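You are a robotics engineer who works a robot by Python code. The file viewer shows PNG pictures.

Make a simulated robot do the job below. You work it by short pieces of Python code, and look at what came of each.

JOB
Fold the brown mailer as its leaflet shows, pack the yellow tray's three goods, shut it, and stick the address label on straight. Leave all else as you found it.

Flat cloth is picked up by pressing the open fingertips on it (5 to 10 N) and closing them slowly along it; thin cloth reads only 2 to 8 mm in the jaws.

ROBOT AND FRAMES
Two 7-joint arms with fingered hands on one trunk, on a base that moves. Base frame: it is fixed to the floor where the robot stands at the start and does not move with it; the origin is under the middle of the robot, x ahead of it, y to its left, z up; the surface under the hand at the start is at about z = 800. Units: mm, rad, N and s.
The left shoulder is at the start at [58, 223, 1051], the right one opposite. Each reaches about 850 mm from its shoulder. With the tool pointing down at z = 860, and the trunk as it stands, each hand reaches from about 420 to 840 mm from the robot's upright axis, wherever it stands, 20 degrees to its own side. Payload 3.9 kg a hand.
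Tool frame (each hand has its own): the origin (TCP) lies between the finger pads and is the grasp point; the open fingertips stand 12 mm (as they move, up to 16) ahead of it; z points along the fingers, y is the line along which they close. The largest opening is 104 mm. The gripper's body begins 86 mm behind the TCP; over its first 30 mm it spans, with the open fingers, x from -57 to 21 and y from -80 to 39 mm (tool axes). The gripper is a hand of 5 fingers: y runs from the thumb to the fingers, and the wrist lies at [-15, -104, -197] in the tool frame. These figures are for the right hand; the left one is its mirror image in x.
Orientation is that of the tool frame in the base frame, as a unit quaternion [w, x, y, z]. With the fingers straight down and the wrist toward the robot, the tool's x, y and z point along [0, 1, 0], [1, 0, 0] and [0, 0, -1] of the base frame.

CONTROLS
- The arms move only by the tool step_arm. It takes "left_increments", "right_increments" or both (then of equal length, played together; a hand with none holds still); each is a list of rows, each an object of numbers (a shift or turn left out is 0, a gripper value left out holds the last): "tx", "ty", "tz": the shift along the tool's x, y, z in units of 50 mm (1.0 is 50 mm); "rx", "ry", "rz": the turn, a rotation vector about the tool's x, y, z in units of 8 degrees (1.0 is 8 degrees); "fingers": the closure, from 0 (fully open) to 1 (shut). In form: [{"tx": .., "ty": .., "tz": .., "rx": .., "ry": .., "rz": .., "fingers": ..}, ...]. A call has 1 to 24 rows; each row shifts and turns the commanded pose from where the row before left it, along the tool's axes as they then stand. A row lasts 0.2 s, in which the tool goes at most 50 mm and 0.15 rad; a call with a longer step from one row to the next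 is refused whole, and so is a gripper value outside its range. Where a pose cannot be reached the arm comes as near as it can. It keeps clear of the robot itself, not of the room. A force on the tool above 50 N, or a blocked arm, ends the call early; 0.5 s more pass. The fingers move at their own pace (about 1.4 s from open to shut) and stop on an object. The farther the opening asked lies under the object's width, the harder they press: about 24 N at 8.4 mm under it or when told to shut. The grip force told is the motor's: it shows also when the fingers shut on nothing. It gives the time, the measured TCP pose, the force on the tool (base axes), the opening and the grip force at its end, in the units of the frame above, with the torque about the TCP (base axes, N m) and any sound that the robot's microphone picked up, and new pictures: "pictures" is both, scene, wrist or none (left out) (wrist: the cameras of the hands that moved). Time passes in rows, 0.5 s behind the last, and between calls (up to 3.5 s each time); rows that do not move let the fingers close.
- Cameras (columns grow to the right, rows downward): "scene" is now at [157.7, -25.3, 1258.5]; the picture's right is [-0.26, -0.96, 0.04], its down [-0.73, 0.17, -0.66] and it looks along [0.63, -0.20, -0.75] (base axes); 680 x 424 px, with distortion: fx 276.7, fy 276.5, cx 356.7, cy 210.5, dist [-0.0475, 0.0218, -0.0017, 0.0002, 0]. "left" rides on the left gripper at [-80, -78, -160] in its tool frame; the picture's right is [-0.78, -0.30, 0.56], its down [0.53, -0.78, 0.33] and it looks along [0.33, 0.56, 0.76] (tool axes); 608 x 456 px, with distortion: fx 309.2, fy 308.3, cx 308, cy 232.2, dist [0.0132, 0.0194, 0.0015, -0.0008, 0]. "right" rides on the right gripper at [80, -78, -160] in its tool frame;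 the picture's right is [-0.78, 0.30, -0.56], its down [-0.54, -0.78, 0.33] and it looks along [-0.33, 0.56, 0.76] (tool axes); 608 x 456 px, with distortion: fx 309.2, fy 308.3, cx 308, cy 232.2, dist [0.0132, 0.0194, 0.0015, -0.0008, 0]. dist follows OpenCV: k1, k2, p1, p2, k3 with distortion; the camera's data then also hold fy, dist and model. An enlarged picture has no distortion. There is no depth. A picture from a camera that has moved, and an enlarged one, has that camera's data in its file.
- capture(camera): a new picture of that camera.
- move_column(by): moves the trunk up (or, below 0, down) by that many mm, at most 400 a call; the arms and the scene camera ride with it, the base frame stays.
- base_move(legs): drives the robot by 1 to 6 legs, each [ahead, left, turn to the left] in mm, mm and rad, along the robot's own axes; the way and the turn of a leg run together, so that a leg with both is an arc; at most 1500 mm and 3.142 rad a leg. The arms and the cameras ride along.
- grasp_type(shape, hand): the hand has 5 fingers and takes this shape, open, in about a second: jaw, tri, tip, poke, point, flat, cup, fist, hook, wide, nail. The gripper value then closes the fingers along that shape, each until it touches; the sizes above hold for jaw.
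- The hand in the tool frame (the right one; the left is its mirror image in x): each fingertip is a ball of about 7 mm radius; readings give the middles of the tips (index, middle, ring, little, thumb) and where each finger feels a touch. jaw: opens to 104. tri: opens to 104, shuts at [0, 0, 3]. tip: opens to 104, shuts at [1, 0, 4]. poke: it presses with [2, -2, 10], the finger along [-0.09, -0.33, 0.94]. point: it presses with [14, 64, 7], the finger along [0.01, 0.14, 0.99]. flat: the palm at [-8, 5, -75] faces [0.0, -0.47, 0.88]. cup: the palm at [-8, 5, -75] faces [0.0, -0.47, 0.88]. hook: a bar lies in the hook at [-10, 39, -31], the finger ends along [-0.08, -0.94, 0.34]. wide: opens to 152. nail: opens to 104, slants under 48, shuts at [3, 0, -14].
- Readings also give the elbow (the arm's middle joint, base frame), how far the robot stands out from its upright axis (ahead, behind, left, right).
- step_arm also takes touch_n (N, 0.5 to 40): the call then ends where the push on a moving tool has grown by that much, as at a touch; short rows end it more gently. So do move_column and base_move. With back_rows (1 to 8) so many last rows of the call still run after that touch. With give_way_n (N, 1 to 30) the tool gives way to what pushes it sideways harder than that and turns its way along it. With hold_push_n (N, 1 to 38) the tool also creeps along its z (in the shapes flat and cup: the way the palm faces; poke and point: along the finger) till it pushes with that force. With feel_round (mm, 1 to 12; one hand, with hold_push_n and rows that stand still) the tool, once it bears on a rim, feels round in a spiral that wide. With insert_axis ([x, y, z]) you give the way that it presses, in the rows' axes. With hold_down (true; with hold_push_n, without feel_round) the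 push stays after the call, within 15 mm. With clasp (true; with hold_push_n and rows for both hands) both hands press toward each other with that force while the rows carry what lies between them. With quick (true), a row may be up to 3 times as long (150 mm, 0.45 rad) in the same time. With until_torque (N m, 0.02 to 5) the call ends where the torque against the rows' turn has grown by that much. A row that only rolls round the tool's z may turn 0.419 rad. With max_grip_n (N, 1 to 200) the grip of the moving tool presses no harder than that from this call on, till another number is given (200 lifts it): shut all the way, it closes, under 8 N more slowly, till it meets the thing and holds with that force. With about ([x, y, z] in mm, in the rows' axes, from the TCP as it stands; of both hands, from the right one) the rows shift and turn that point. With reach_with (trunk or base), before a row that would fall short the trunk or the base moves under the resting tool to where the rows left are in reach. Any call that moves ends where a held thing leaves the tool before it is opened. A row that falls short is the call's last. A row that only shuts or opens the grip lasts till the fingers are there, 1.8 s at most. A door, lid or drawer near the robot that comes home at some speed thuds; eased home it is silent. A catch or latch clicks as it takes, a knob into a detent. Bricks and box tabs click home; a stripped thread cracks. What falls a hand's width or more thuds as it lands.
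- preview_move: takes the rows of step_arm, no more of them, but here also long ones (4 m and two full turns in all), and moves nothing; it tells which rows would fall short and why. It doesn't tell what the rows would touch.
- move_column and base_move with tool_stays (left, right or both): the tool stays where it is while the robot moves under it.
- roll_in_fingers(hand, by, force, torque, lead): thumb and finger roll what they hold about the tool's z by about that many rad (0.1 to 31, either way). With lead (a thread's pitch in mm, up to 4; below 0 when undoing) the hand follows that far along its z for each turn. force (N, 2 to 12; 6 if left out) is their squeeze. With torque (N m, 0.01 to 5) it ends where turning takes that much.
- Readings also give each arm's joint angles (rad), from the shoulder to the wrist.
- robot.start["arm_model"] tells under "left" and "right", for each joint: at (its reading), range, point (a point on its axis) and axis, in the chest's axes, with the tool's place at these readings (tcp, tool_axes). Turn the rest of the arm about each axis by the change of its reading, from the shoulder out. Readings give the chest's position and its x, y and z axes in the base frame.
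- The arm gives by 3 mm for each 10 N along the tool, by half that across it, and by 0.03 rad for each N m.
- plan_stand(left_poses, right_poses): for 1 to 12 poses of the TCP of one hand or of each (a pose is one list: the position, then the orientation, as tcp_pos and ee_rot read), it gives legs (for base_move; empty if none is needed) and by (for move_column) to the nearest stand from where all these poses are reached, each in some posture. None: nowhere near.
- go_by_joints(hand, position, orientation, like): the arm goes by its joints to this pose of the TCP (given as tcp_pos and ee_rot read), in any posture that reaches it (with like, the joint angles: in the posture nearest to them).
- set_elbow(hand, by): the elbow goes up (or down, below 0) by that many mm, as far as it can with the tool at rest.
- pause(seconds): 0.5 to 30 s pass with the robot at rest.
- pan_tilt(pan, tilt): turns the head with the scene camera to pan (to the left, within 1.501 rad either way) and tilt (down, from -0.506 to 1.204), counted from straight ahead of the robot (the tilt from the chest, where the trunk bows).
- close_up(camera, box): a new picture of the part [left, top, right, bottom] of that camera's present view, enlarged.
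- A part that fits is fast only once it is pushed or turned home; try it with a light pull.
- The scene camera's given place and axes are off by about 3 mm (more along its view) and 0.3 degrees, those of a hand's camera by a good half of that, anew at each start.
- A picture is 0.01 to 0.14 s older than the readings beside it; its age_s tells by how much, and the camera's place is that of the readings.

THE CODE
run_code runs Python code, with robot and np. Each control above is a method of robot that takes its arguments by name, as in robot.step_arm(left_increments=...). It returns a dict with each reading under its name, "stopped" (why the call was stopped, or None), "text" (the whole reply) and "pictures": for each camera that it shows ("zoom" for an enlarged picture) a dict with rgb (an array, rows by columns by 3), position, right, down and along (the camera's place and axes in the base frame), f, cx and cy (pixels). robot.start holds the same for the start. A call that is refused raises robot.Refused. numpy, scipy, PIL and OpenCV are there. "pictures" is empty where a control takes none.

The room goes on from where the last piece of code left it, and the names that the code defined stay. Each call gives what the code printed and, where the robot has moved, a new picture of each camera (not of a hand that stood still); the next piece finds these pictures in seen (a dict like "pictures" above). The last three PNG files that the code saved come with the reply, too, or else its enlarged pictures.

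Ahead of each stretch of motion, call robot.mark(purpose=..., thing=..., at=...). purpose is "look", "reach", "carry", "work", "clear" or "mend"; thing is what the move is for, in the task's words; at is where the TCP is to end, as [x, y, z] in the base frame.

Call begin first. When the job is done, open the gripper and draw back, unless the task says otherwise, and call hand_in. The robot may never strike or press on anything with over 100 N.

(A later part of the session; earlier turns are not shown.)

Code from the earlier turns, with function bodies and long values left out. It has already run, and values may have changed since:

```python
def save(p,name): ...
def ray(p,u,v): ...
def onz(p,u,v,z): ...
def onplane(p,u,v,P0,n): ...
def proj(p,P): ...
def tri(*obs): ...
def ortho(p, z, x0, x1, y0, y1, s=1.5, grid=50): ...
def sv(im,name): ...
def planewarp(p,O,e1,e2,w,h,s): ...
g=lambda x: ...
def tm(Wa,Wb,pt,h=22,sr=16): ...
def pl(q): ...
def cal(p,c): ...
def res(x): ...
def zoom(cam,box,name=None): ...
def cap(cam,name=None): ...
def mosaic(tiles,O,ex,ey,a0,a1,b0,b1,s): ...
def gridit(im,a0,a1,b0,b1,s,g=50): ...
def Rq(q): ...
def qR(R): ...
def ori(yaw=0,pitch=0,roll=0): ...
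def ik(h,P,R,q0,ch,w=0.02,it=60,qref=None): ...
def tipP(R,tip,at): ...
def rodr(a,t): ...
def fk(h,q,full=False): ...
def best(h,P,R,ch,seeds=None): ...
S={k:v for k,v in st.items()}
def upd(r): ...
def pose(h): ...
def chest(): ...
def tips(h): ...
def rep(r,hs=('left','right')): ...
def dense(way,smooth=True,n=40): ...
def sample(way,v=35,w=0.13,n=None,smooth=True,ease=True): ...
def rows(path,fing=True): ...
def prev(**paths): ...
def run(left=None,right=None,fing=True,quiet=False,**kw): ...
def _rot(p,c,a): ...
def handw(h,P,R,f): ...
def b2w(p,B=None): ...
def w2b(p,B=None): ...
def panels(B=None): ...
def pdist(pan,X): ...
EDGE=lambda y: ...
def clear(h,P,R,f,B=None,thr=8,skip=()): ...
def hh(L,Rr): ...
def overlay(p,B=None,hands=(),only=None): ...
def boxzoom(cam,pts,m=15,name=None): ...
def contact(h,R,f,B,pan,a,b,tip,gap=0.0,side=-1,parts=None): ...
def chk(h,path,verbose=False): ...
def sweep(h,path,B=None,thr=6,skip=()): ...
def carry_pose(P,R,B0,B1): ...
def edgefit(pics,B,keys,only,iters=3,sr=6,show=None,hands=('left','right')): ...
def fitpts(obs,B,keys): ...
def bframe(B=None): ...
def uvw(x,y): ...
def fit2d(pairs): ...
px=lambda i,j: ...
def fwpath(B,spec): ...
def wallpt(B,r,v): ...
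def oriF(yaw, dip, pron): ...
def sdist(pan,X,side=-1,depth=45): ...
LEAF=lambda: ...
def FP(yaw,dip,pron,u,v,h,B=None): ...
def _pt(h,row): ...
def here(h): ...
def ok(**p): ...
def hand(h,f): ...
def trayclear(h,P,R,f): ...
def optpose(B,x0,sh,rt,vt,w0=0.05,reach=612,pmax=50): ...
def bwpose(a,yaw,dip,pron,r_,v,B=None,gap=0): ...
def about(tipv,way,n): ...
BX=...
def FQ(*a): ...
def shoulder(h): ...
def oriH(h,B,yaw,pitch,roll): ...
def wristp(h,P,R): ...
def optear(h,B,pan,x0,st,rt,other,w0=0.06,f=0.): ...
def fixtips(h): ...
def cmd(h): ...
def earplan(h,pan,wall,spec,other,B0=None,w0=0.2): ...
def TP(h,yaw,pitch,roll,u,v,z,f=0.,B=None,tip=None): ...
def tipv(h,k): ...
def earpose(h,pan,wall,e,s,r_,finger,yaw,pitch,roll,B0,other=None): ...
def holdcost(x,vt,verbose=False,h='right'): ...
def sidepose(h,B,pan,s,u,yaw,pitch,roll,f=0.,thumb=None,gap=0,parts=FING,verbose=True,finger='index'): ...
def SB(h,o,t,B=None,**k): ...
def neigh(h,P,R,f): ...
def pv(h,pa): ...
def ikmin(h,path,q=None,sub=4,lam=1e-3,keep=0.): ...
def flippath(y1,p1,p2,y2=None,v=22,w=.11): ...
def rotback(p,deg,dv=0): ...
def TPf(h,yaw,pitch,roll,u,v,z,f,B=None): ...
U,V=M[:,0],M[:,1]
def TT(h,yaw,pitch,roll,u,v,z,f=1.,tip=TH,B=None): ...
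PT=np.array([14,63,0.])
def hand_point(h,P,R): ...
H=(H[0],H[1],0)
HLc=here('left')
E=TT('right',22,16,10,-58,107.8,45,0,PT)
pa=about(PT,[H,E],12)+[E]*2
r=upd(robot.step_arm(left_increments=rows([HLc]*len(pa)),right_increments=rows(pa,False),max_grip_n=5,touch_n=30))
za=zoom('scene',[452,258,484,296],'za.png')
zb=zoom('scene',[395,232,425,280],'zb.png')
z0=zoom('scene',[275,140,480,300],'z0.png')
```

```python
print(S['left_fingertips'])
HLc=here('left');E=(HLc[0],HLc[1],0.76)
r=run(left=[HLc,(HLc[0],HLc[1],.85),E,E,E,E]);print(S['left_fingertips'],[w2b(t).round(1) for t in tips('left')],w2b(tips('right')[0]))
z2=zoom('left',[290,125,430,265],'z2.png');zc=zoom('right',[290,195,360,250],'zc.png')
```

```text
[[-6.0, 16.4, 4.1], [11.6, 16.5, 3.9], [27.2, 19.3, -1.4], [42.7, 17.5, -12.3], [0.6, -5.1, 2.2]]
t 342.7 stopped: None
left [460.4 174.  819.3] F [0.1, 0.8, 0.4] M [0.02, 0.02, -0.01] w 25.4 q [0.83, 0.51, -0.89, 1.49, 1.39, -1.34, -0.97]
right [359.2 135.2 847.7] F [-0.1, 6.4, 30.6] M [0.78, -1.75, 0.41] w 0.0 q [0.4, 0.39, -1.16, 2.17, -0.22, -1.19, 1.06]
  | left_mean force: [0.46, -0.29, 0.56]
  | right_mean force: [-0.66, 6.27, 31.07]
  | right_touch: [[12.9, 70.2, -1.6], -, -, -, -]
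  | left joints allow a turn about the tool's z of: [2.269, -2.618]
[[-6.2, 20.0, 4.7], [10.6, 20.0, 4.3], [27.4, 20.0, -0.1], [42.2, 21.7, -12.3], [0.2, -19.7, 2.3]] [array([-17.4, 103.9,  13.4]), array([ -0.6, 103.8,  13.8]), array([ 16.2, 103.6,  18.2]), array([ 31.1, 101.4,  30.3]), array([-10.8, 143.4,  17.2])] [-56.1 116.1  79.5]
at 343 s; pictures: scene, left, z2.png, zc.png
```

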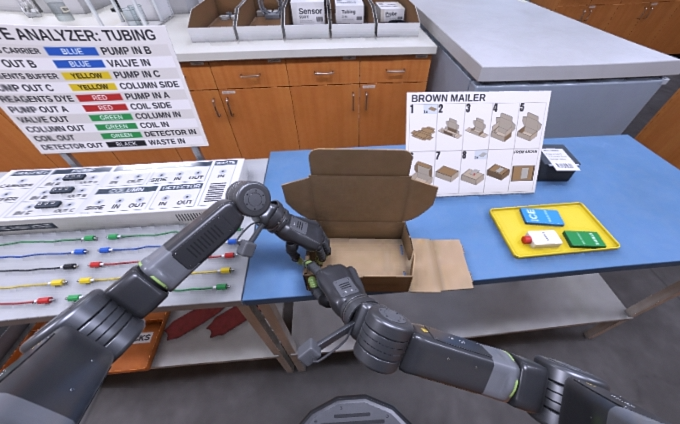

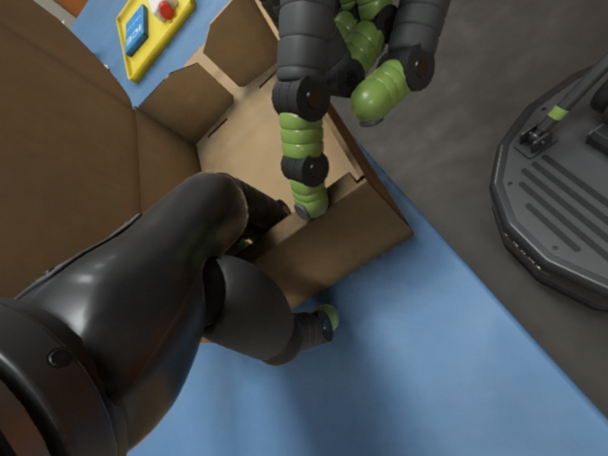

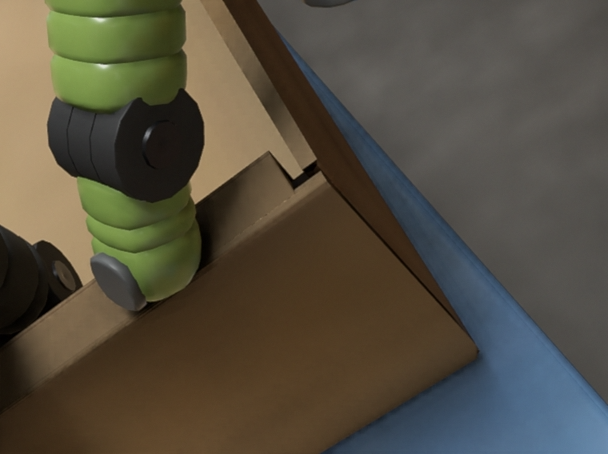

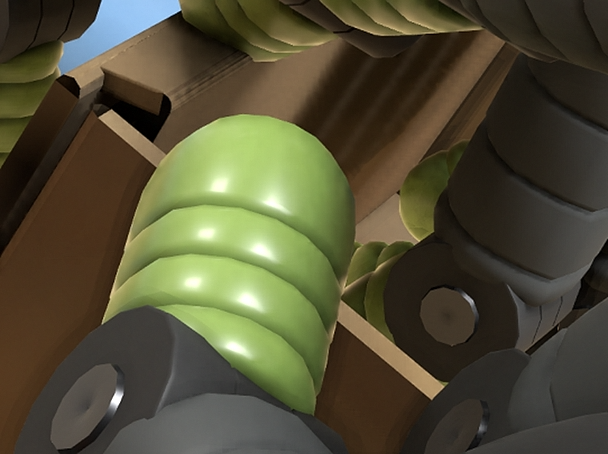

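```python
H=here('right');H=(H[0],H[1],0)
E=TT('right',22,16,10,-56,113.3,79.5,0,PT)
pa=about(PT,[H,E],14)+[E]*2
r=run(right=pa,fing=False);print(w2b(tips('right')[0]),S['right_fingertips'][0],S['left_fingertips'])
z2=zoom('left',[290,125,430,265],'z2.png');zc=zoom('right',[270,175,380,255],'zc.png')
```

```text
t 346.4 stopped: None
left [461.9 172.  817.5] F [-0.6, -1.7, -0.4] M [-0.02, 0.02, -0.05] w 25.9 q [0.83, 0.51, -0.89, 1.49, 1.39, -1.34, -0.97]
right [363.6 137.1 865.3] F [0.9, 1.6, 8.5] M [0.15, -0.33, 0.1] w 96.2 q [0.45, 0.34, -1.13, 2.2, -0.12, -1.33, 1.0]
  | left_mean force: [-1.29, -2.67, 0.03]
  | left_touch: [[-5.9, 13.9, 4.4], [11.4, 13.0, 3.8], -, -, -]
  | right_mean force: [2.24, 3.19, 8.82]
  | right_touch: [[10.6, 53.0, 5.2], -, -, -, -]
  | right joints allow a turn about the tool's z of: [1.047, -5.061]
[-61.3 111.5  81.9] [12.2, 55.1, 1.5] [[-6.2, 20.0, 4.7], [10.9, 18.4, 4.1], [27.4, 20.0, -0.1], [42.2, 21.7, -12.3], [0.2, -19.7, 2.3]]
at 346 s; pictures: scene, right, z2.png, zc.png
```

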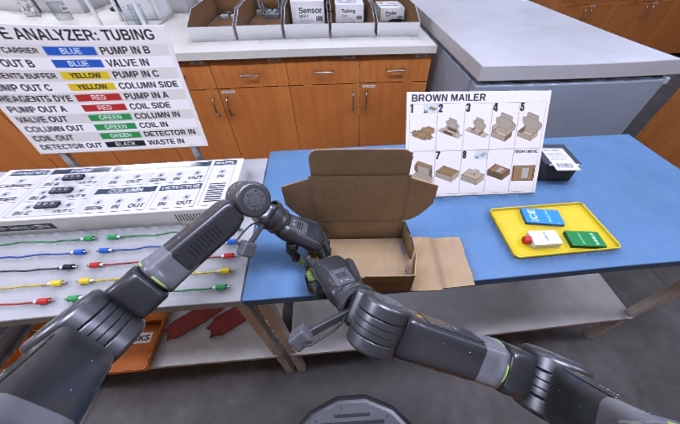

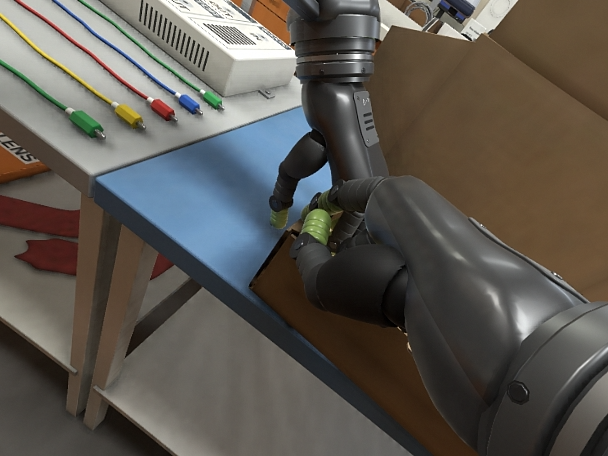

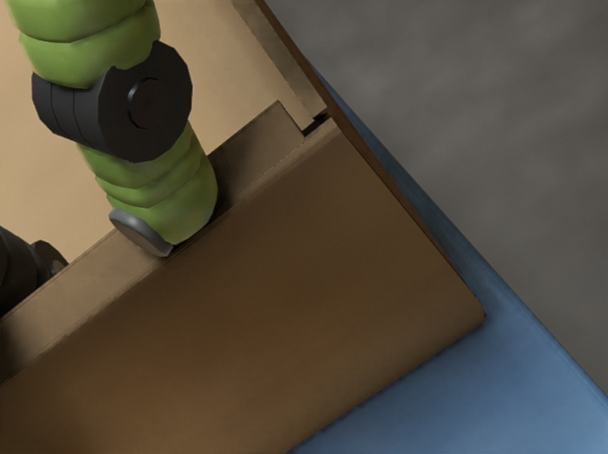

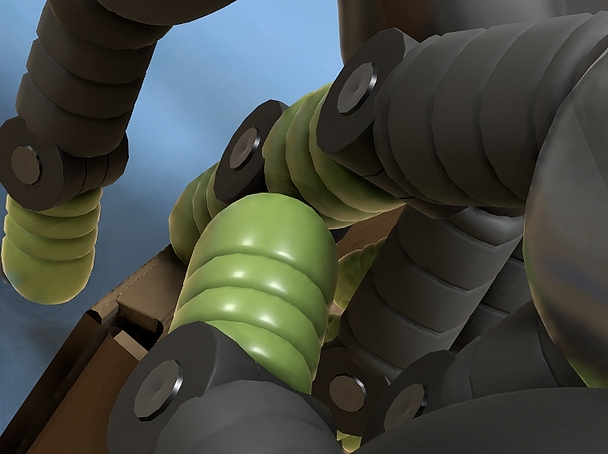

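```python
pts={'s1':(251,112),'s2':(267,112),'s3':(262,200),'s4':(277,201),'f1':(279,349),'f2':(296,349),'backcorner':(263,62),'ol rear':(513,58),'strip rear a':(515,69),'strip rear b':(537,68)}
for k,uv in pts.items(): print(k,w2b(onz(zb,*uv,803.1)).round(1))
pts={'tab root a':(344,145),'tab tip a':(359,151),'tab tip b':(392,257),'tab root b':(381,268),'cap a':(355,157),'cap b':(383,252),'corner':(399,332),'strip':(60,356),'ol':(36,376)}
for k,uv in pts.items(): print(k,w2b(onz(za,*uv,805)).round(1))
```

```text
s1 [  57.1 -106.7    2.6]
s2 [  57.2 -111.6    2.6]
s3 [  25.7 -107.     2.6]
s4 [  25.4 -111.4    2.6]
f1 [ -23.6 -107.     2.6]
f2 [ -23.6 -111.7    2.6]
backcorner [  76.  -112.2    2.6]
ol rear [  78.8 -189.3    2.6]
strip rear a [  74.6 -189.2    2.6]
strip rear b [  75.1 -196.     2.6]
tab root a [ -21.5 -268.1    4.5]
tab tip a [ -23.  -271.1    4.5]
tab tip b [ -49.  -271.3    4.5]
tab root b [ -51.6 -268.2    4.5]
cap a [ -24.5 -269.8    4.5]
cap b [ -47.8 -269.6    4.5]
corner [ -66.6 -267.9    4.5]
strip [ -73.2 -194.4    4.5]
ol [ -77.8 -188.4    4.5]
at 346 s; pictures: none, as the robot has not moved
```

```python
print([w2b(t).round(1) for t in tips('left')],w2b(pose('left')[0]))
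for uv in[(278,101),(10,312)]: print('ridge',w2b(onz(z2,*uv,878.6)).round(1))
print('outer base',w2b(onz(z2,484,320,801.5)).round(1),w2b(onz(z2,290,450,801.5)).round(1))
HLc=here('left');print(w2b(HLc[0]),HLc[2])
```

```text
[array([-15.8, 102. ,  11.6]), array([  1.3, 103.5,  12.2]), array([ 17.8, 101.6,  16.3]), array([32.7, 99.5, 28.4]), array([ -9.2, 141.5,  15.4])] [ -9.5 121.8  17. ]
ridge [-78.  105.8  78.1]
ridge [-30.1 107.3  78.1]
outer base [-80.9 111.9   1. ] [-36.3 114.    1. ]
[-10.9 122.5  18.5] 0.76
at 346 s; pictures: scene
```

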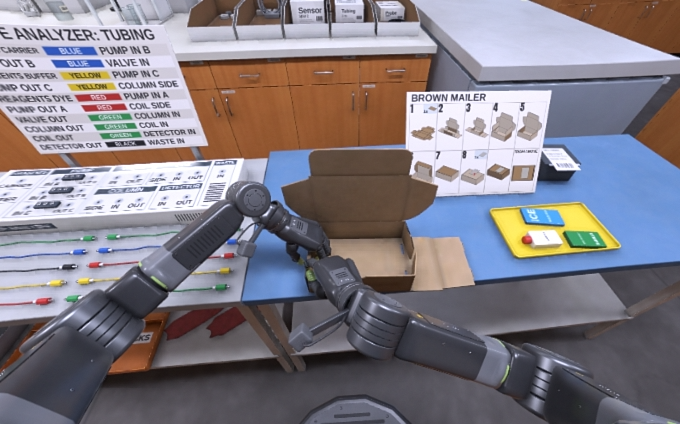

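```python
E=(b2w([-10,112.3,24]),HLc[1],0.84)
pa=[HLc,(b2w([-10.5,117,21]),HLc[1],.76),(b2w([-10,114,23]),HLc[1],.78),E,E,E]
r=run(left=pa,max_grip_n=2);print([w2b(t).round(1) for t in tips('left')],w2b(tips('right')[0]))
H=here('right');H=(H[0],H[1],0)
E=TT('right',22,16,10,-56,112,96,0,PT)
pa=sample([H,E],n=7,ease=False)+[E]*3
r=run(right=pa,fing=False);print([w2b(t).round(1) for t in tips('left')],w2b(tips('right')[0]))
z2=zoom('left',[290,125,430,265],'z2.png');zc=zoom('right',[270,175,380,255],'zc.png');z0=zoom('scene',[290,235,360,300],'z0.png')
```

```text
t 348.6 stopped: None
left [461.4 163.7 824.5] F [-0.5, 0.2, 0.0] M [0.02, 0.0, -0.03] w 17.2 q [0.84, 0.5, -0.9, 1.5, 1.38, -1.35, -0.94]
right [362.5 134.5 862.2] F [-0.6, -0.2, 2.9] M [0.07, -0.2, 0.08] w 0.2 q [0.45, 0.34, -1.13, 2.19, -0.11, -1.34, 1.0]
  | left_mean force: [-0.08, 0.04, 0.08]
  | right_mean force: [-1.38, -0.06, 3.69]
  | right_touch: [[11.0, 61.1, 4.2], -, -, -, -]
  | left joints allow a turn about the tool's z of: [2.269, -1.92]
[array([-15.5,  98.5,  19.7]), array([ 1.5, 97.1, 20.1]), array([17.5, 97.1, 23.2]), array([32.3, 95. , 35.4]), array([ -9.2, 129.1,  21.2])] [-56.3 113.1  82.8]
t 350.7 stopped: None
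left [461.8 163.5 824.2] F [-0.7, 0.0, -0.7] M [0.01, -0.01, -0.02] w 17.2 q [0.84, 0.5, -0.9, 1.5, 1.38, -1.35, -0.94]
right [363.1 132.6 875.5] F [0.2, -0.2, -0.1] M [-0.02, 0.0, 0.0] w 0.2 q [0.48, 0.33, -1.13, 2.22, -0.08, -1.4, 1.0]
  | left_mean force: [0.01, -0.04, 0.25]
  | right_mean force: [0.4, -0.16, 0.14]
  | right joints allow a turn about the tool's z of: [0.873, -5.061]
[array([-15.1,  98.4,  19.4]), array([ 1.9, 96.9, 19.8]), array([17.9, 96.8, 22.9]), array([32.7, 94.7, 35.1]), array([ -8.7, 128.9,  20.9])] [-55.5 111.2  95.8]
at 351 s; pictures: scene, right, left, z2.png, zc.png, z0.png
```

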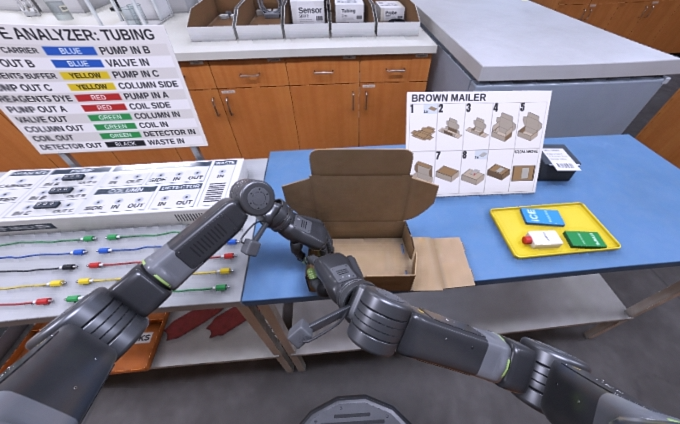

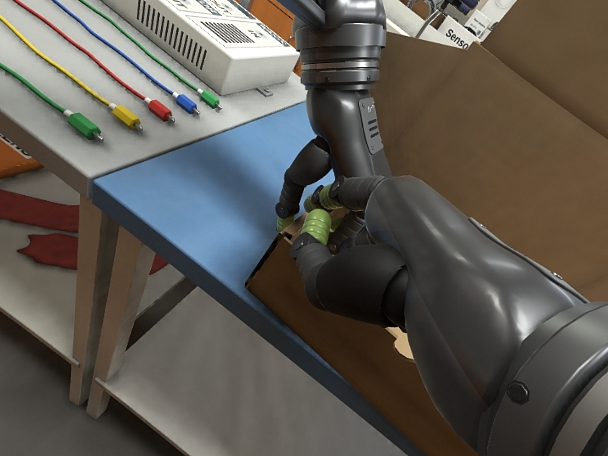

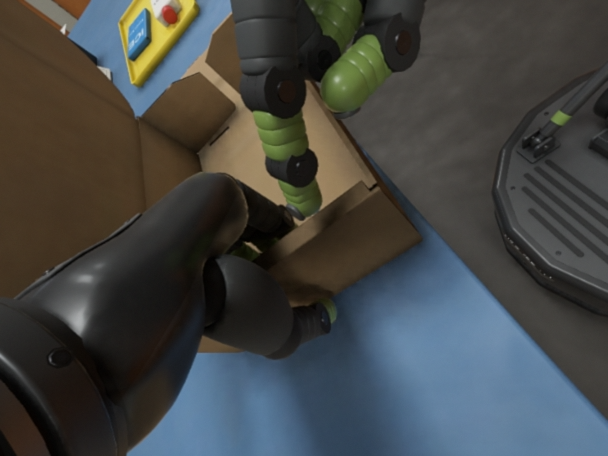

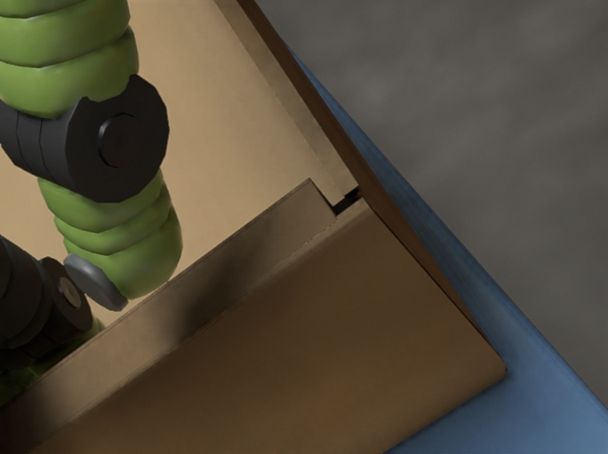

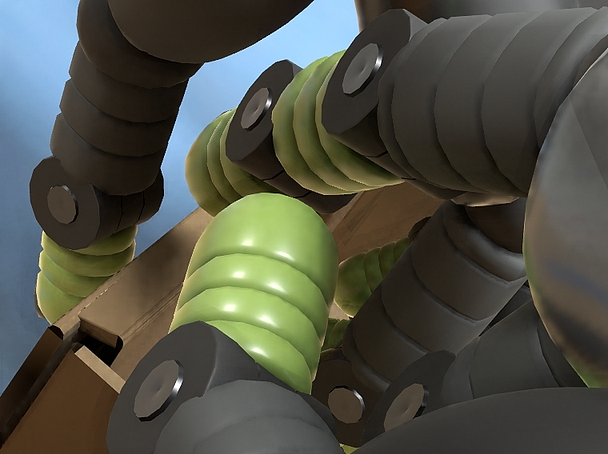

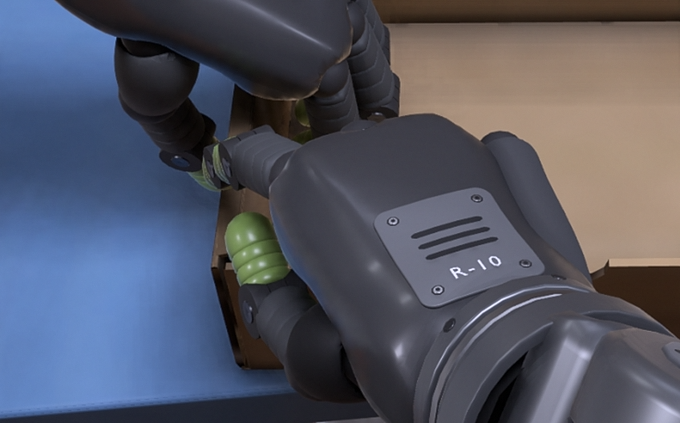

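```python
H=here('right');H=(H[0],H[1],0)
E=TT('right',50,10,10,-55,20,96,0,PT)
pa=sample([H,E],v=25,w=.11);pa=about(PT,[H,E],len(pa)-1)
print(min(hh((*pose('left')[:2],.84),(p[0],p[1],-2)) for p in pa));sweep('right',[(p[0],p[1],-2) for p in pa],dict(BX,front=90),thr=10)
if ok(right=pa):
    robot.mark(purpose='mend',thing='tabs of the left inner wall',at=E[0].round().tolist())
    r=run(right=pa,fing=False)
    z0=zoom('scene',[300,255,340,290],'z0.png');zc=boxzoom('right',np.array([b2w([u,108,z]) for u in(-70,70) for z in(0,20)]),5,'zc.png')
```

```text
(21, 'palm', 'index')
right near {'front': (8.3, 'folded', 2)}
t 352.9 stopped: None
left [461.3 161.8 823.6] F [-0.5, -0.8, -0.8] M [0.0, -0.01, 0.03] w 17.2 q [0.84, 0.5, -0.9, 1.5, 1.38, -1.35, -0.94]
right [377.   18.8 883.9] F [0.5, 0.1, -1.2] M [-0.03, -0.01, 0.0] w 0.2 q [0.72, 0.86, -1.04, 2.2, 0.87, -0.9, 0.43]
  | right joints allow a turn about the tool's z of: [2.269, -3.491]
at 353 s; pictures: scene, right, z0.png, zc.png
```

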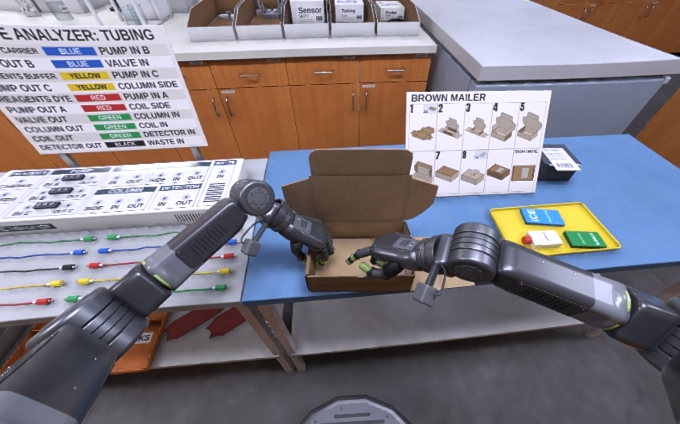

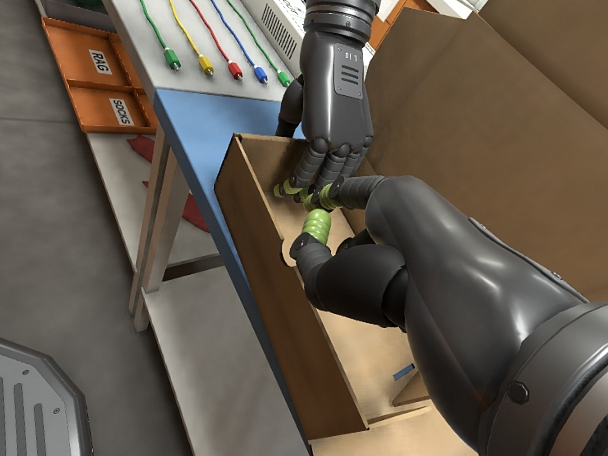

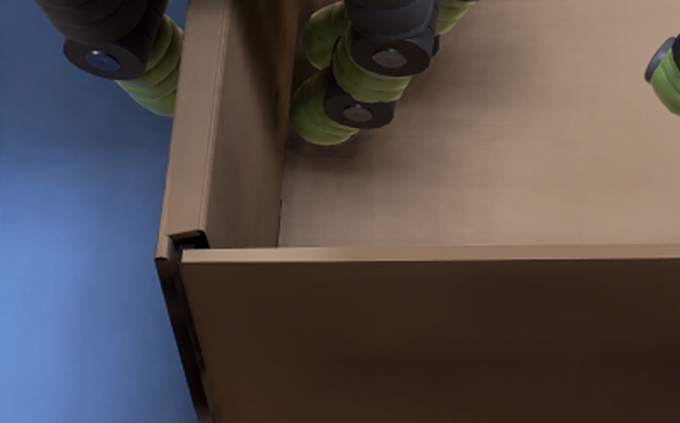

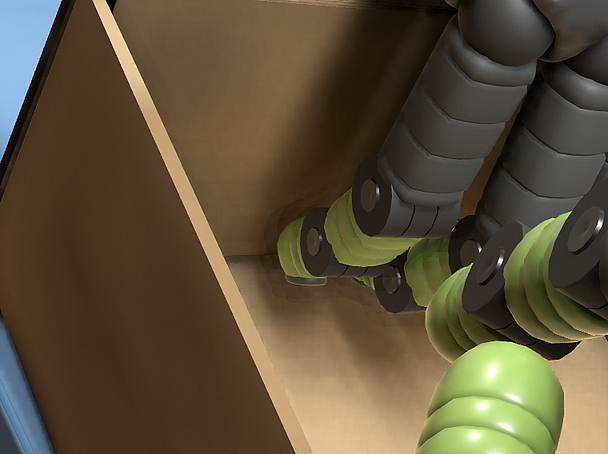

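```python
za=zoom('right',[255,178,305,212],'za.png');zb=zoom('right',[222,122,262,152],'zb.png');zc=zoom('scene',[303,262,325,283],'zc.png')
```

```text
at 353 s; pictures: za.png, zb.png, zc.png
```

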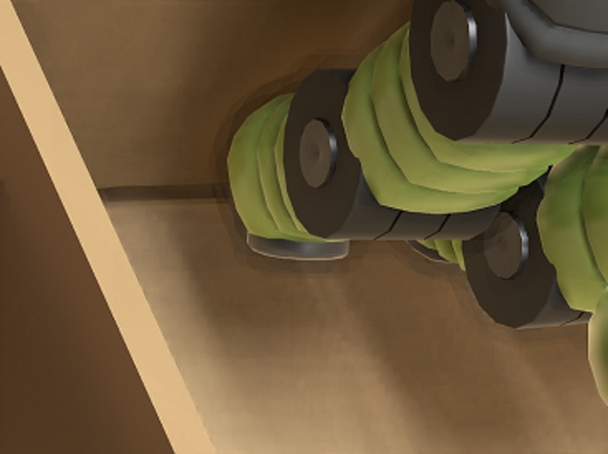

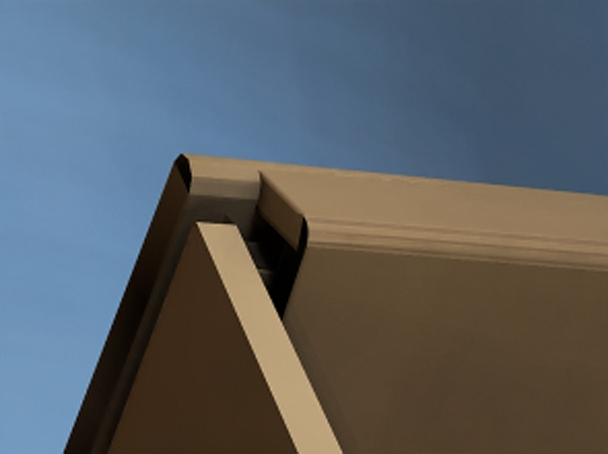

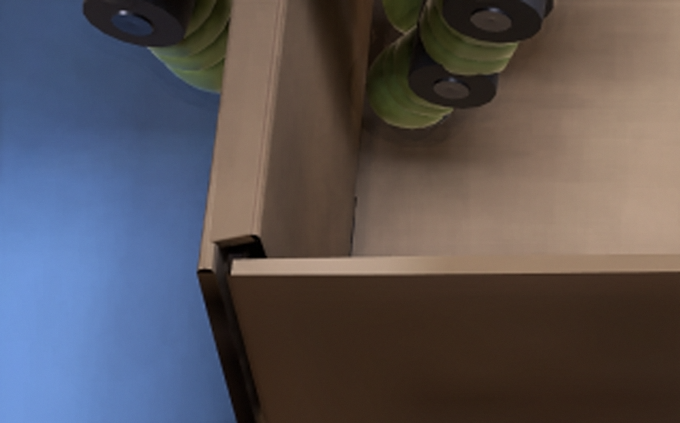

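```python
t=tri((zb,303,217),(zc,257,236));print(w2b(t[0]).round(1),t[1])
t2=tri((zb,183,154),(zc,199,270));print(w2b(t2[0]).round(1),t2[1])
zr=800.5+w2b(t[0])[2]
rid=[w2b(onz(zc,*uv,zr)) for uv in[(261,236),(279,0)]]+[w2b(onz(zb,*uv,zr)) for uv in[(307,219),(607,243)]];print(np.round(rid,1))
```

```text
[-73.8 107.6  75.3] 0.565841020431571
[-77.4 115.8  72. ] 0.5426433613761396
[[-73.2 107.1  75.3]
 [-34.  109.5  75.3]
 [-74.3 107.3  75.3]
 [-55.1 107.9  75.3]]
at 353 s; pictures: none, as the robot has not moved
```

```python
HLc=here('left');R9=oriH('left',BX,87,0,0)
E1=(b2w([-10,113,60]),R9,.8);E2=(b2w([-10,115,93]),R9,.8);E3=(b2w([-10,116.5,95]),R9,1.)
pa=sample([HLc,E1,E2],v=25,w=.1)+[E3]*3
if ok(left=pa):
    robot.mark(purpose='mend',thing='top of the left side wall (tabs into slots)',at=b2w([-10,116.5,85]).round().tolist())
    r=run(left=pa,max_grip_n=200);print([w2b(t).round(1) for t in tips('left')])
    z2=zoom('left',[250,140,430,275],'z2.png');za=zoom('right',[222,110,342,215],'za.png');zc=zoom('scene',[295,235,345,290],'zc.png')
```

```text
t 355.6 stopped: None
left [461.1 167.9 894.3] F [-1.9, -0.7, 1.5] M [0.04, -0.01, 0.02] w 0.0 q [0.91, 0.55, -0.85, 1.62, 1.45, -1.41, -0.78]
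right [377.1  18.9 883.9] F [-0.4, -0.1, 0.7] M [0.0, -0.01, -0.01] w 0.2 q [0.72, 0.86, -1.04, 2.2, 0.87, -0.9, 0.43]
  | left_mean force: [-0.18, -0.14, -0.09]
  | right_mean force: [0.09, 0.29, 0.08]
  | left joints allow a turn about the tool's z of: [2.443, -2.094]
[array([-16.5, 114.9,  89.7]), array([  1.4, 114.4,  89.6]), array([ 17. , 114.7,  92.6]), array([ 33.1, 114.8, 105.2]), array([ -7.7, 115.7,  93.7])]
at 356 s; pictures: scene, left, z2.png, za.png, zc.png
```

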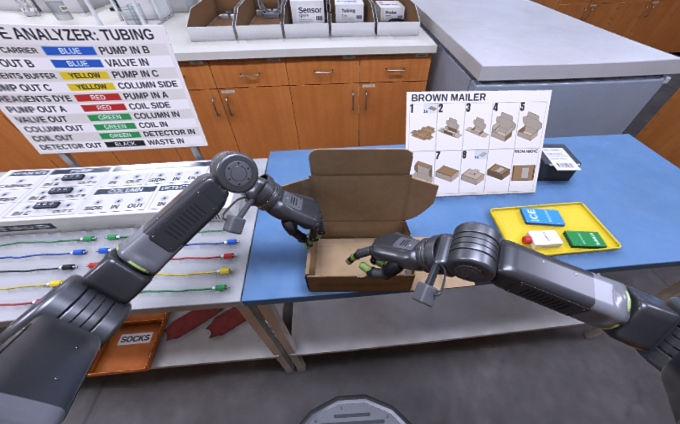

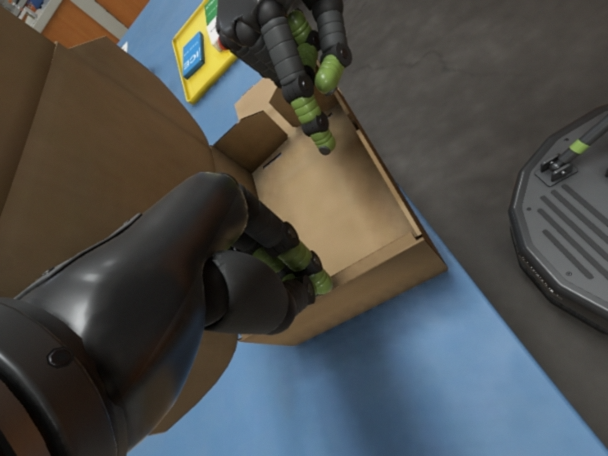

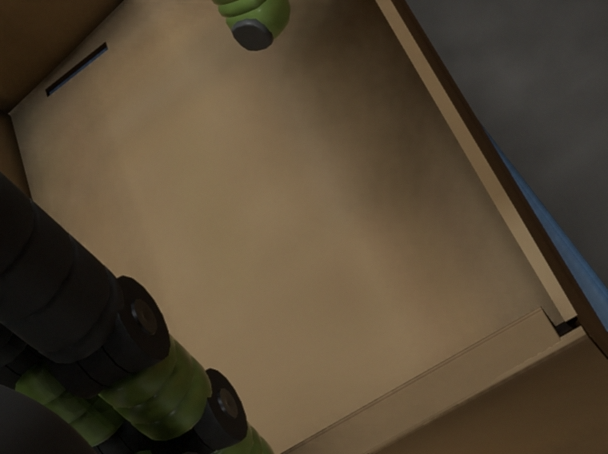

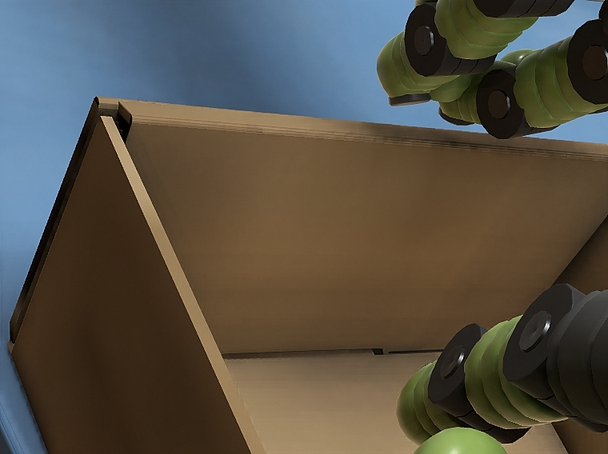

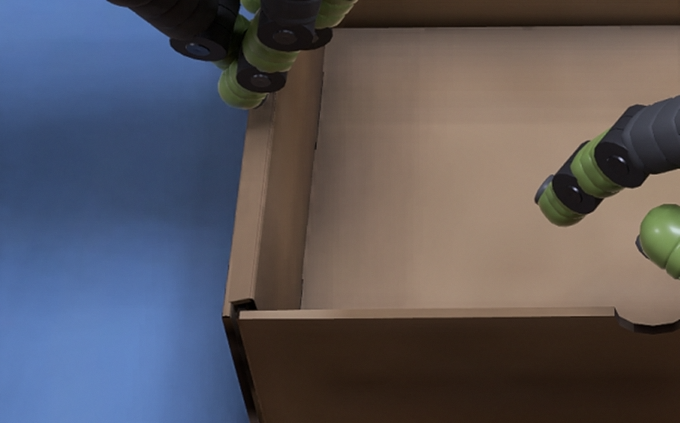

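```python
zb=zoom('right',[292,178,332,200],'zb.png')
print([w2b(onz(z2,*uv,800.5+77.6)).round(1) for uv in[(543,308),(400,387),(285,452)]],[w2b(onz(z2,*uv,800.5+75.5)).round(1) for uv in[(560,337),(372,452)]])
t=tri((za,131,115),(z2,543,308));print(w2b(t[0]).round(1),t[1])
print([w2b(onz(za,*uv,t[0][2])).round(1) for uv in[(131,115),(400,137),(600,155)]])
```

```text
[array([-76.2, 104.7,  77.6]), array([-46.2, 105.1,  77.6]), array([-19.4, 105.8,  77.6])] [array([-76.2, 110.3,  75.5]), array([-35.6, 113.4,  75.5])]
[-76.2 104.6  77.5] 0.006942571985170425
[array([-76.2, 104.6,  77.5]), array([-10.8, 106.7,  77.5]), array([ 52.1, 108.1,  77.5])]
at 356 s; pictures: zb.png
```

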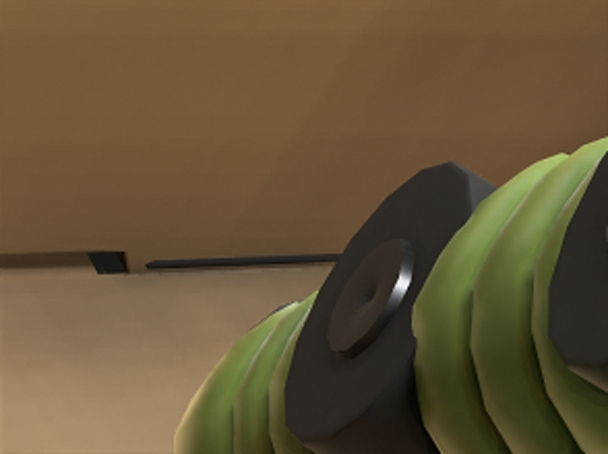

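```python
HLc=here('left');R9=oriH('left',BX,85.5,0,0)
E1=(b2w([-10,109.6,92.5]),R9,1.);E2=(b2w([-10,109.6,74]),R9,1.)
pa=[HLc,E1,E1]+sample([E1,E2],n=9,ease=False)[1:]+[E2]*2
r=run(left=pa,touch_n=26);print([w2b(t).round(1) for t in tips('left')])
zb=zoom('right',[282,168,332,205],'zb.png');za=zoom('right',[222,110,342,215],'za.png');z2=zoom('left',[280,190,440,310],'z2.png')
```

```text
t 359.5 stopped: None
left [460.5 157.  885.4] F [-3.5, 0.7, 18.5] M [0.11, 0.04, -0.05] w 0.0 q [0.89, 0.54, -0.86, 1.62, 1.42, -1.37, -0.77]
right [375.1  20.1 883.2] F [-0.4, -0.2, 0.4] M [-0.01, 0.03, 0.02] w 0.2 q [0.72, 0.86, -1.04, 2.2, 0.87, -0.9, 0.43]
  | left_mean force: [-1.99, 0.12, 19.85]
  | left_touch: [[-1.8, -3.0, 1.4], -, -, -, -]
  | right_mean force: [-0.32, -0.12, 0.47]
  | left joints allow a turn about the tool's z of: [2.443, -2.094]
[array([-15.9, 112.9,  84. ]), array([  1.5, 100.7,  79.5]), array([ 18.5, 106.9,  85.5]), array([ 33.3, 106.8,  97.8]), array([ -6.2, 103.7,  84.9])]
at 359 s; pictures: scene, left, zb.png, za.png, z2.png
```

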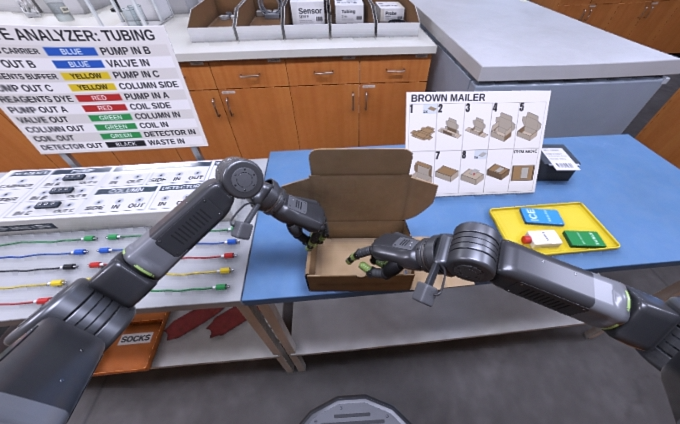

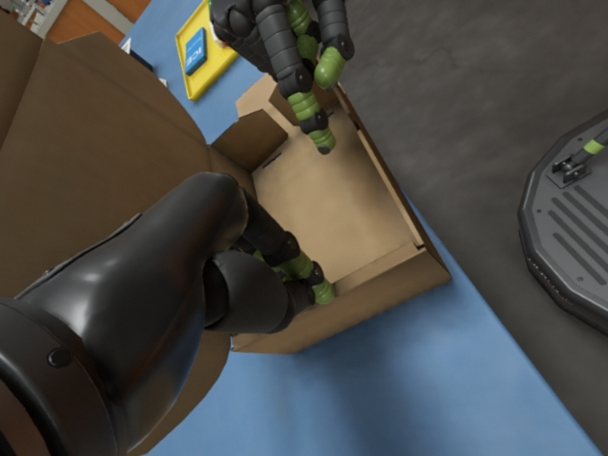

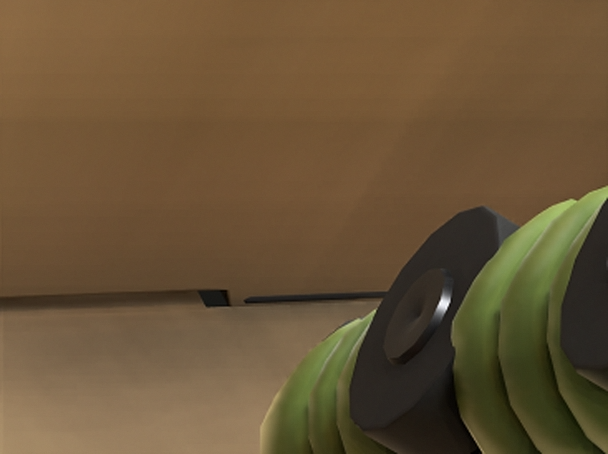

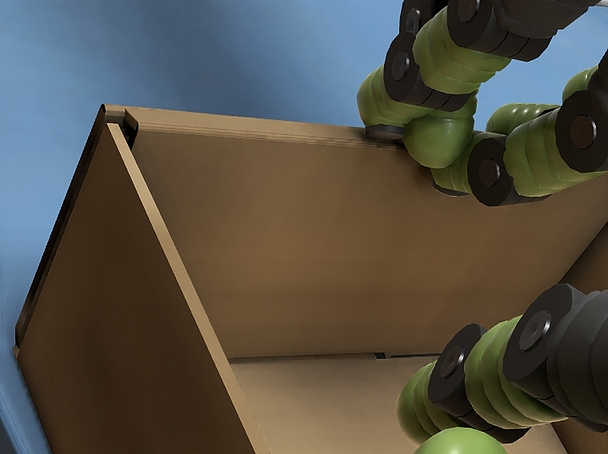

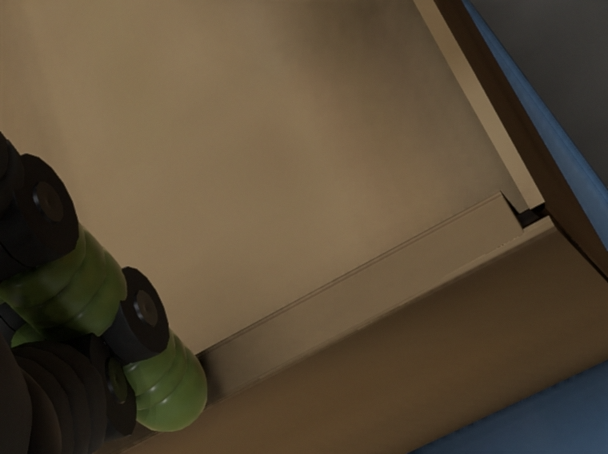

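```python
H=here('right');H=(H[0],H[1],0)
Bs=dict(BX,front=90);Bs['c']=BX['c']-V[:2]*4.5;Bs['th']=BX['th']+1.6
N0=TT('right',78,22,0,-22,70,52,0,PT);N1=TT('right',85,24,0,-18,92,32,0,PT);N2=TT('right',85,24,0,-18,108,32,0,PT)
pa=about(PT,[H,N0,N1],8)
print(min(hh((*pose('left')[:2],1.),(p[0],p[1],-2)) for p in pa+[N2]));sweep('right',[(p[0],p[1],-2) for p in pa],Bs,thr=12)
print(max(np.linalg.norm(b[0]-a[0]) for a,b in zip(pa[:-1],pa[1:])))
ok(right=pa+[N2])
```

```text
(6, 'index', 'index')
right near {'front': (3.6, 'thumb', 3), 'efl': (10.5, 'index', 8), 'il': (6.6, 'index', 8)}
21.791611537871532
at 359 s; pictures: scene
```

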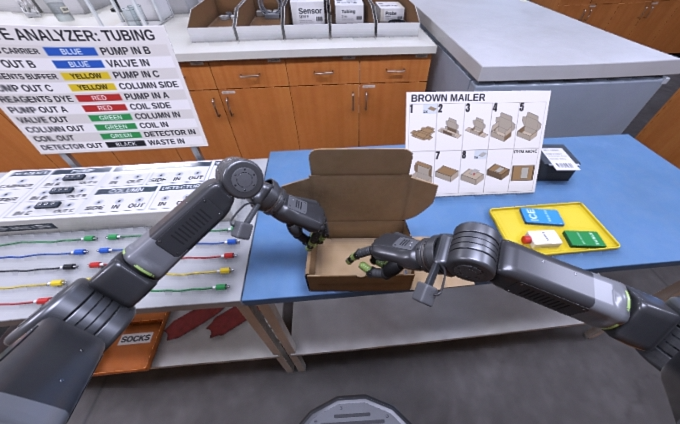

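```python
Nm=TT('right',64,15,5,-28,42,86,0,PT);N0=TT('right',80,23,0,-20,72,50,0,PT);N1=TT('right',86,27,0,-22,93,31,0,PT);N2=TT('right',86,27,0,-22,110,31,0,PT)
pa=about(PT,[H,Nm,N0,N1],9)
print(min(hh((*pose('left')[:2],1.),(p[0],p[1],-2)) for p in pa+[N2]));o=sweep('right',[(p[0],p[1],-2) for p in pa],Bs,thr=12)
if ok(right=pa+[N2]) and min(v[0] for v in o.values())>4:
    robot.mark(purpose='work',thing='foot of the left inner wall (tabs into slots)',at=N2[0].round().tolist())
    r=run(right=pa,fing=False,quiet=True);print(r['stopped'])
    r=run(right=sample([N1,N2],n=12,ease=False)+[N2],fing=False,touch_n=6);print(w2b(tips('right')[0]),[w2b(t).round(1) for t in tips('left')])
    z2=zoom('left',[280,190,440,310],'z2.png');zb=cap('right','zb.png');zc=zoom('scene',[295,235,345,290],'zc.png')
```

```text
(7, 'index', 'index')
right near {'floor': (10.7, 'folded', 9), 'efr': (5.5, 'wrist', 9), 'efl': (9.4, 'index', 9), 'ol': (11.9, 'index', 9), 'il': (5.4, 'index', 9)}
None
t 365.3 stopped: stopped in row 11 (right hand): the force on the tool changed by as much as was asked; the commanded pose now lies on the row's line, as far along as the tool got
left [463.7 159.9 882.5] F [-0.9, 1.5, 3.3] M [0.06, -0.02, -0.05] w 0.0 q [0.89, 0.54, -0.86, 1.62, 1.41, -1.37, -0.77]
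right [456.4  96.7 802.4] F [-0.5, -3.2, 0.4] M [0.07, -0.01, 0.05] w 96.2 q [0.73, 0.52, -1.06, 1.47, 1.82, -0.72, -1.15]
  | left_touch: [-, -, [30.1, -0.8, 5.0], -, -]
  | right_touch: [[14.6, 67.4, 5.1], -, -, -, -]
  | right joints allow a turn about the tool's z of: [0.349, -2.443]
  | stopped in row 11 (right hand): the force on the tool changed by as much as was asked; the commanded pose now lies on the row's line, as far along as the tool got
[-19.5 101.2  30.2] [array([-12.6, 118. ,  83.3]), array([  3.3, 101.7,  75.9]), array([ 20.4, 109.5,  82.9]), array([ 36.4, 107. ,  94.4]), array([ -2.6, 105.4,  82.1])]
at 365 s; pictures: scene, right, left, z2.png, zb.png, zc.png
```

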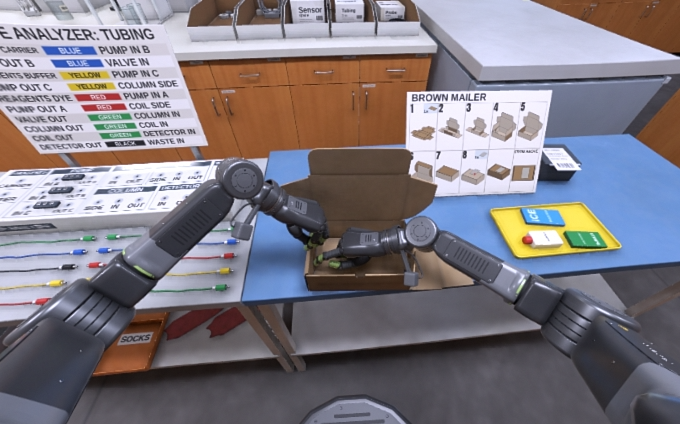

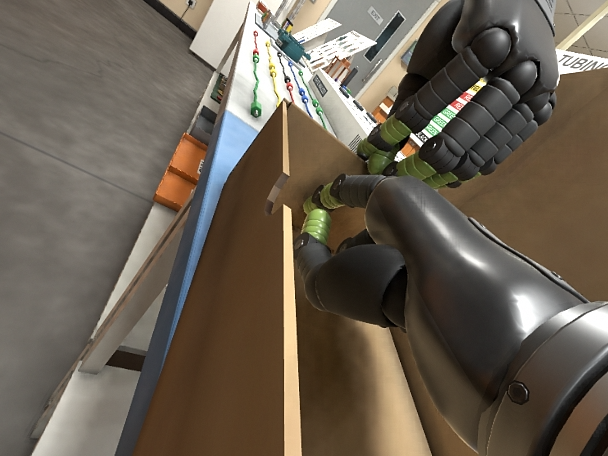

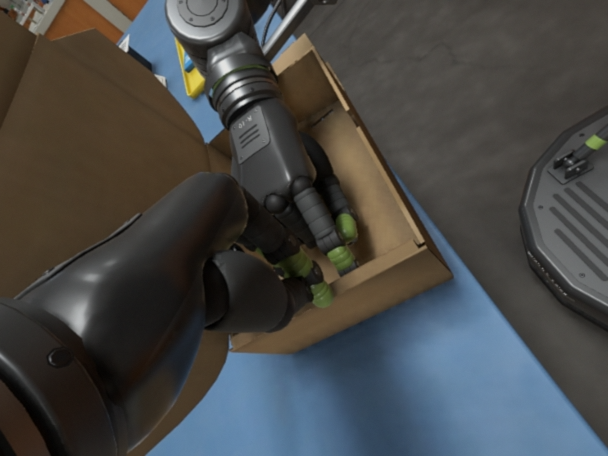

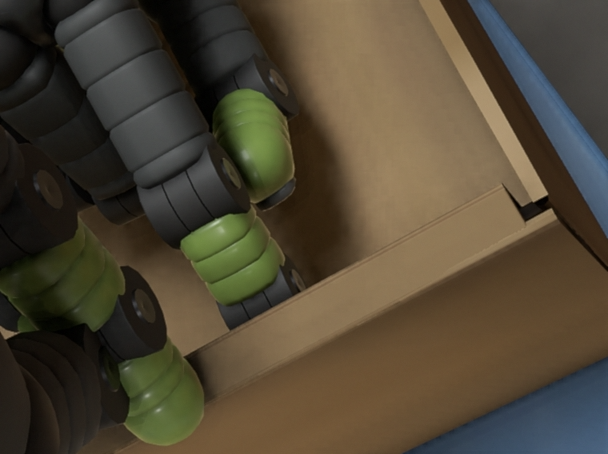

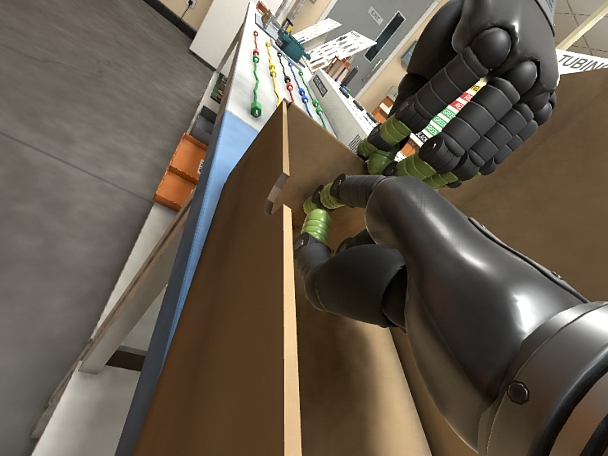

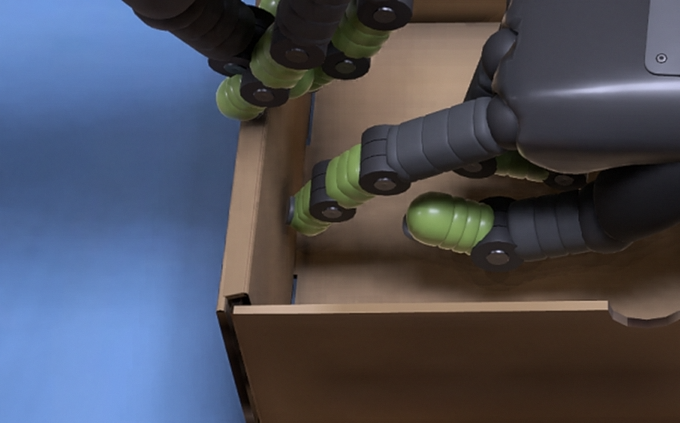

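```python
zc0=zoom('scene',[303,250,330,283],'zc0.png')
HLc=here('left');print(w2b(HLc[0]))
E2=(HLc[0]+[0,0,-14],HLc[1],1.)
r=run(left=sample([HLc,E2],n=7,ease=False)+[E2],touch_n=27);print([w2b(t).round(1) for t in tips('left')])
zc=zoom('scene',[303,250,330,283],'zc.png');z2=zoom('left',[280,190,440,310],'z2.png')
```

```text
[ -8.5 108.7  80.3]
t 367.5 stopped: None
left [465.  157.  880.8] F [-1.9, 1.7, 25.0] M [0.18, -0.15, -0.04] w 0.0 q [0.88, 0.54, -0.86, 1.62, 1.4, -1.36, -0.78]
right [457.   95.6 804.6] F [1.3, -3.6, -0.4] M [0.06, 0.02, -0.06] w 96.2 q [0.74, 0.52, -1.06, 1.46, 1.81, -0.72, -1.15]
  | left_touch: [[-1.3, -8.9, -0.2], -, [29.8, -3.5, 4.7], -, -]
  | right_touch: [[13.6, 69.4, 5.3], -, -, -, -]
  | left joints allow a turn about the tool's z of: [2.443, -2.094]
[array([-10.4, 119. ,  82.9]), array([  6.5, 100. ,  74.1]), array([ 21.2, 109.1,  84.1]), array([ 37.7, 104.2,  93.4]), array([ -1.1, 104.6,  80.5])]
at 367 s; pictures: scene, zc0.png, zc.png, z2.png
```

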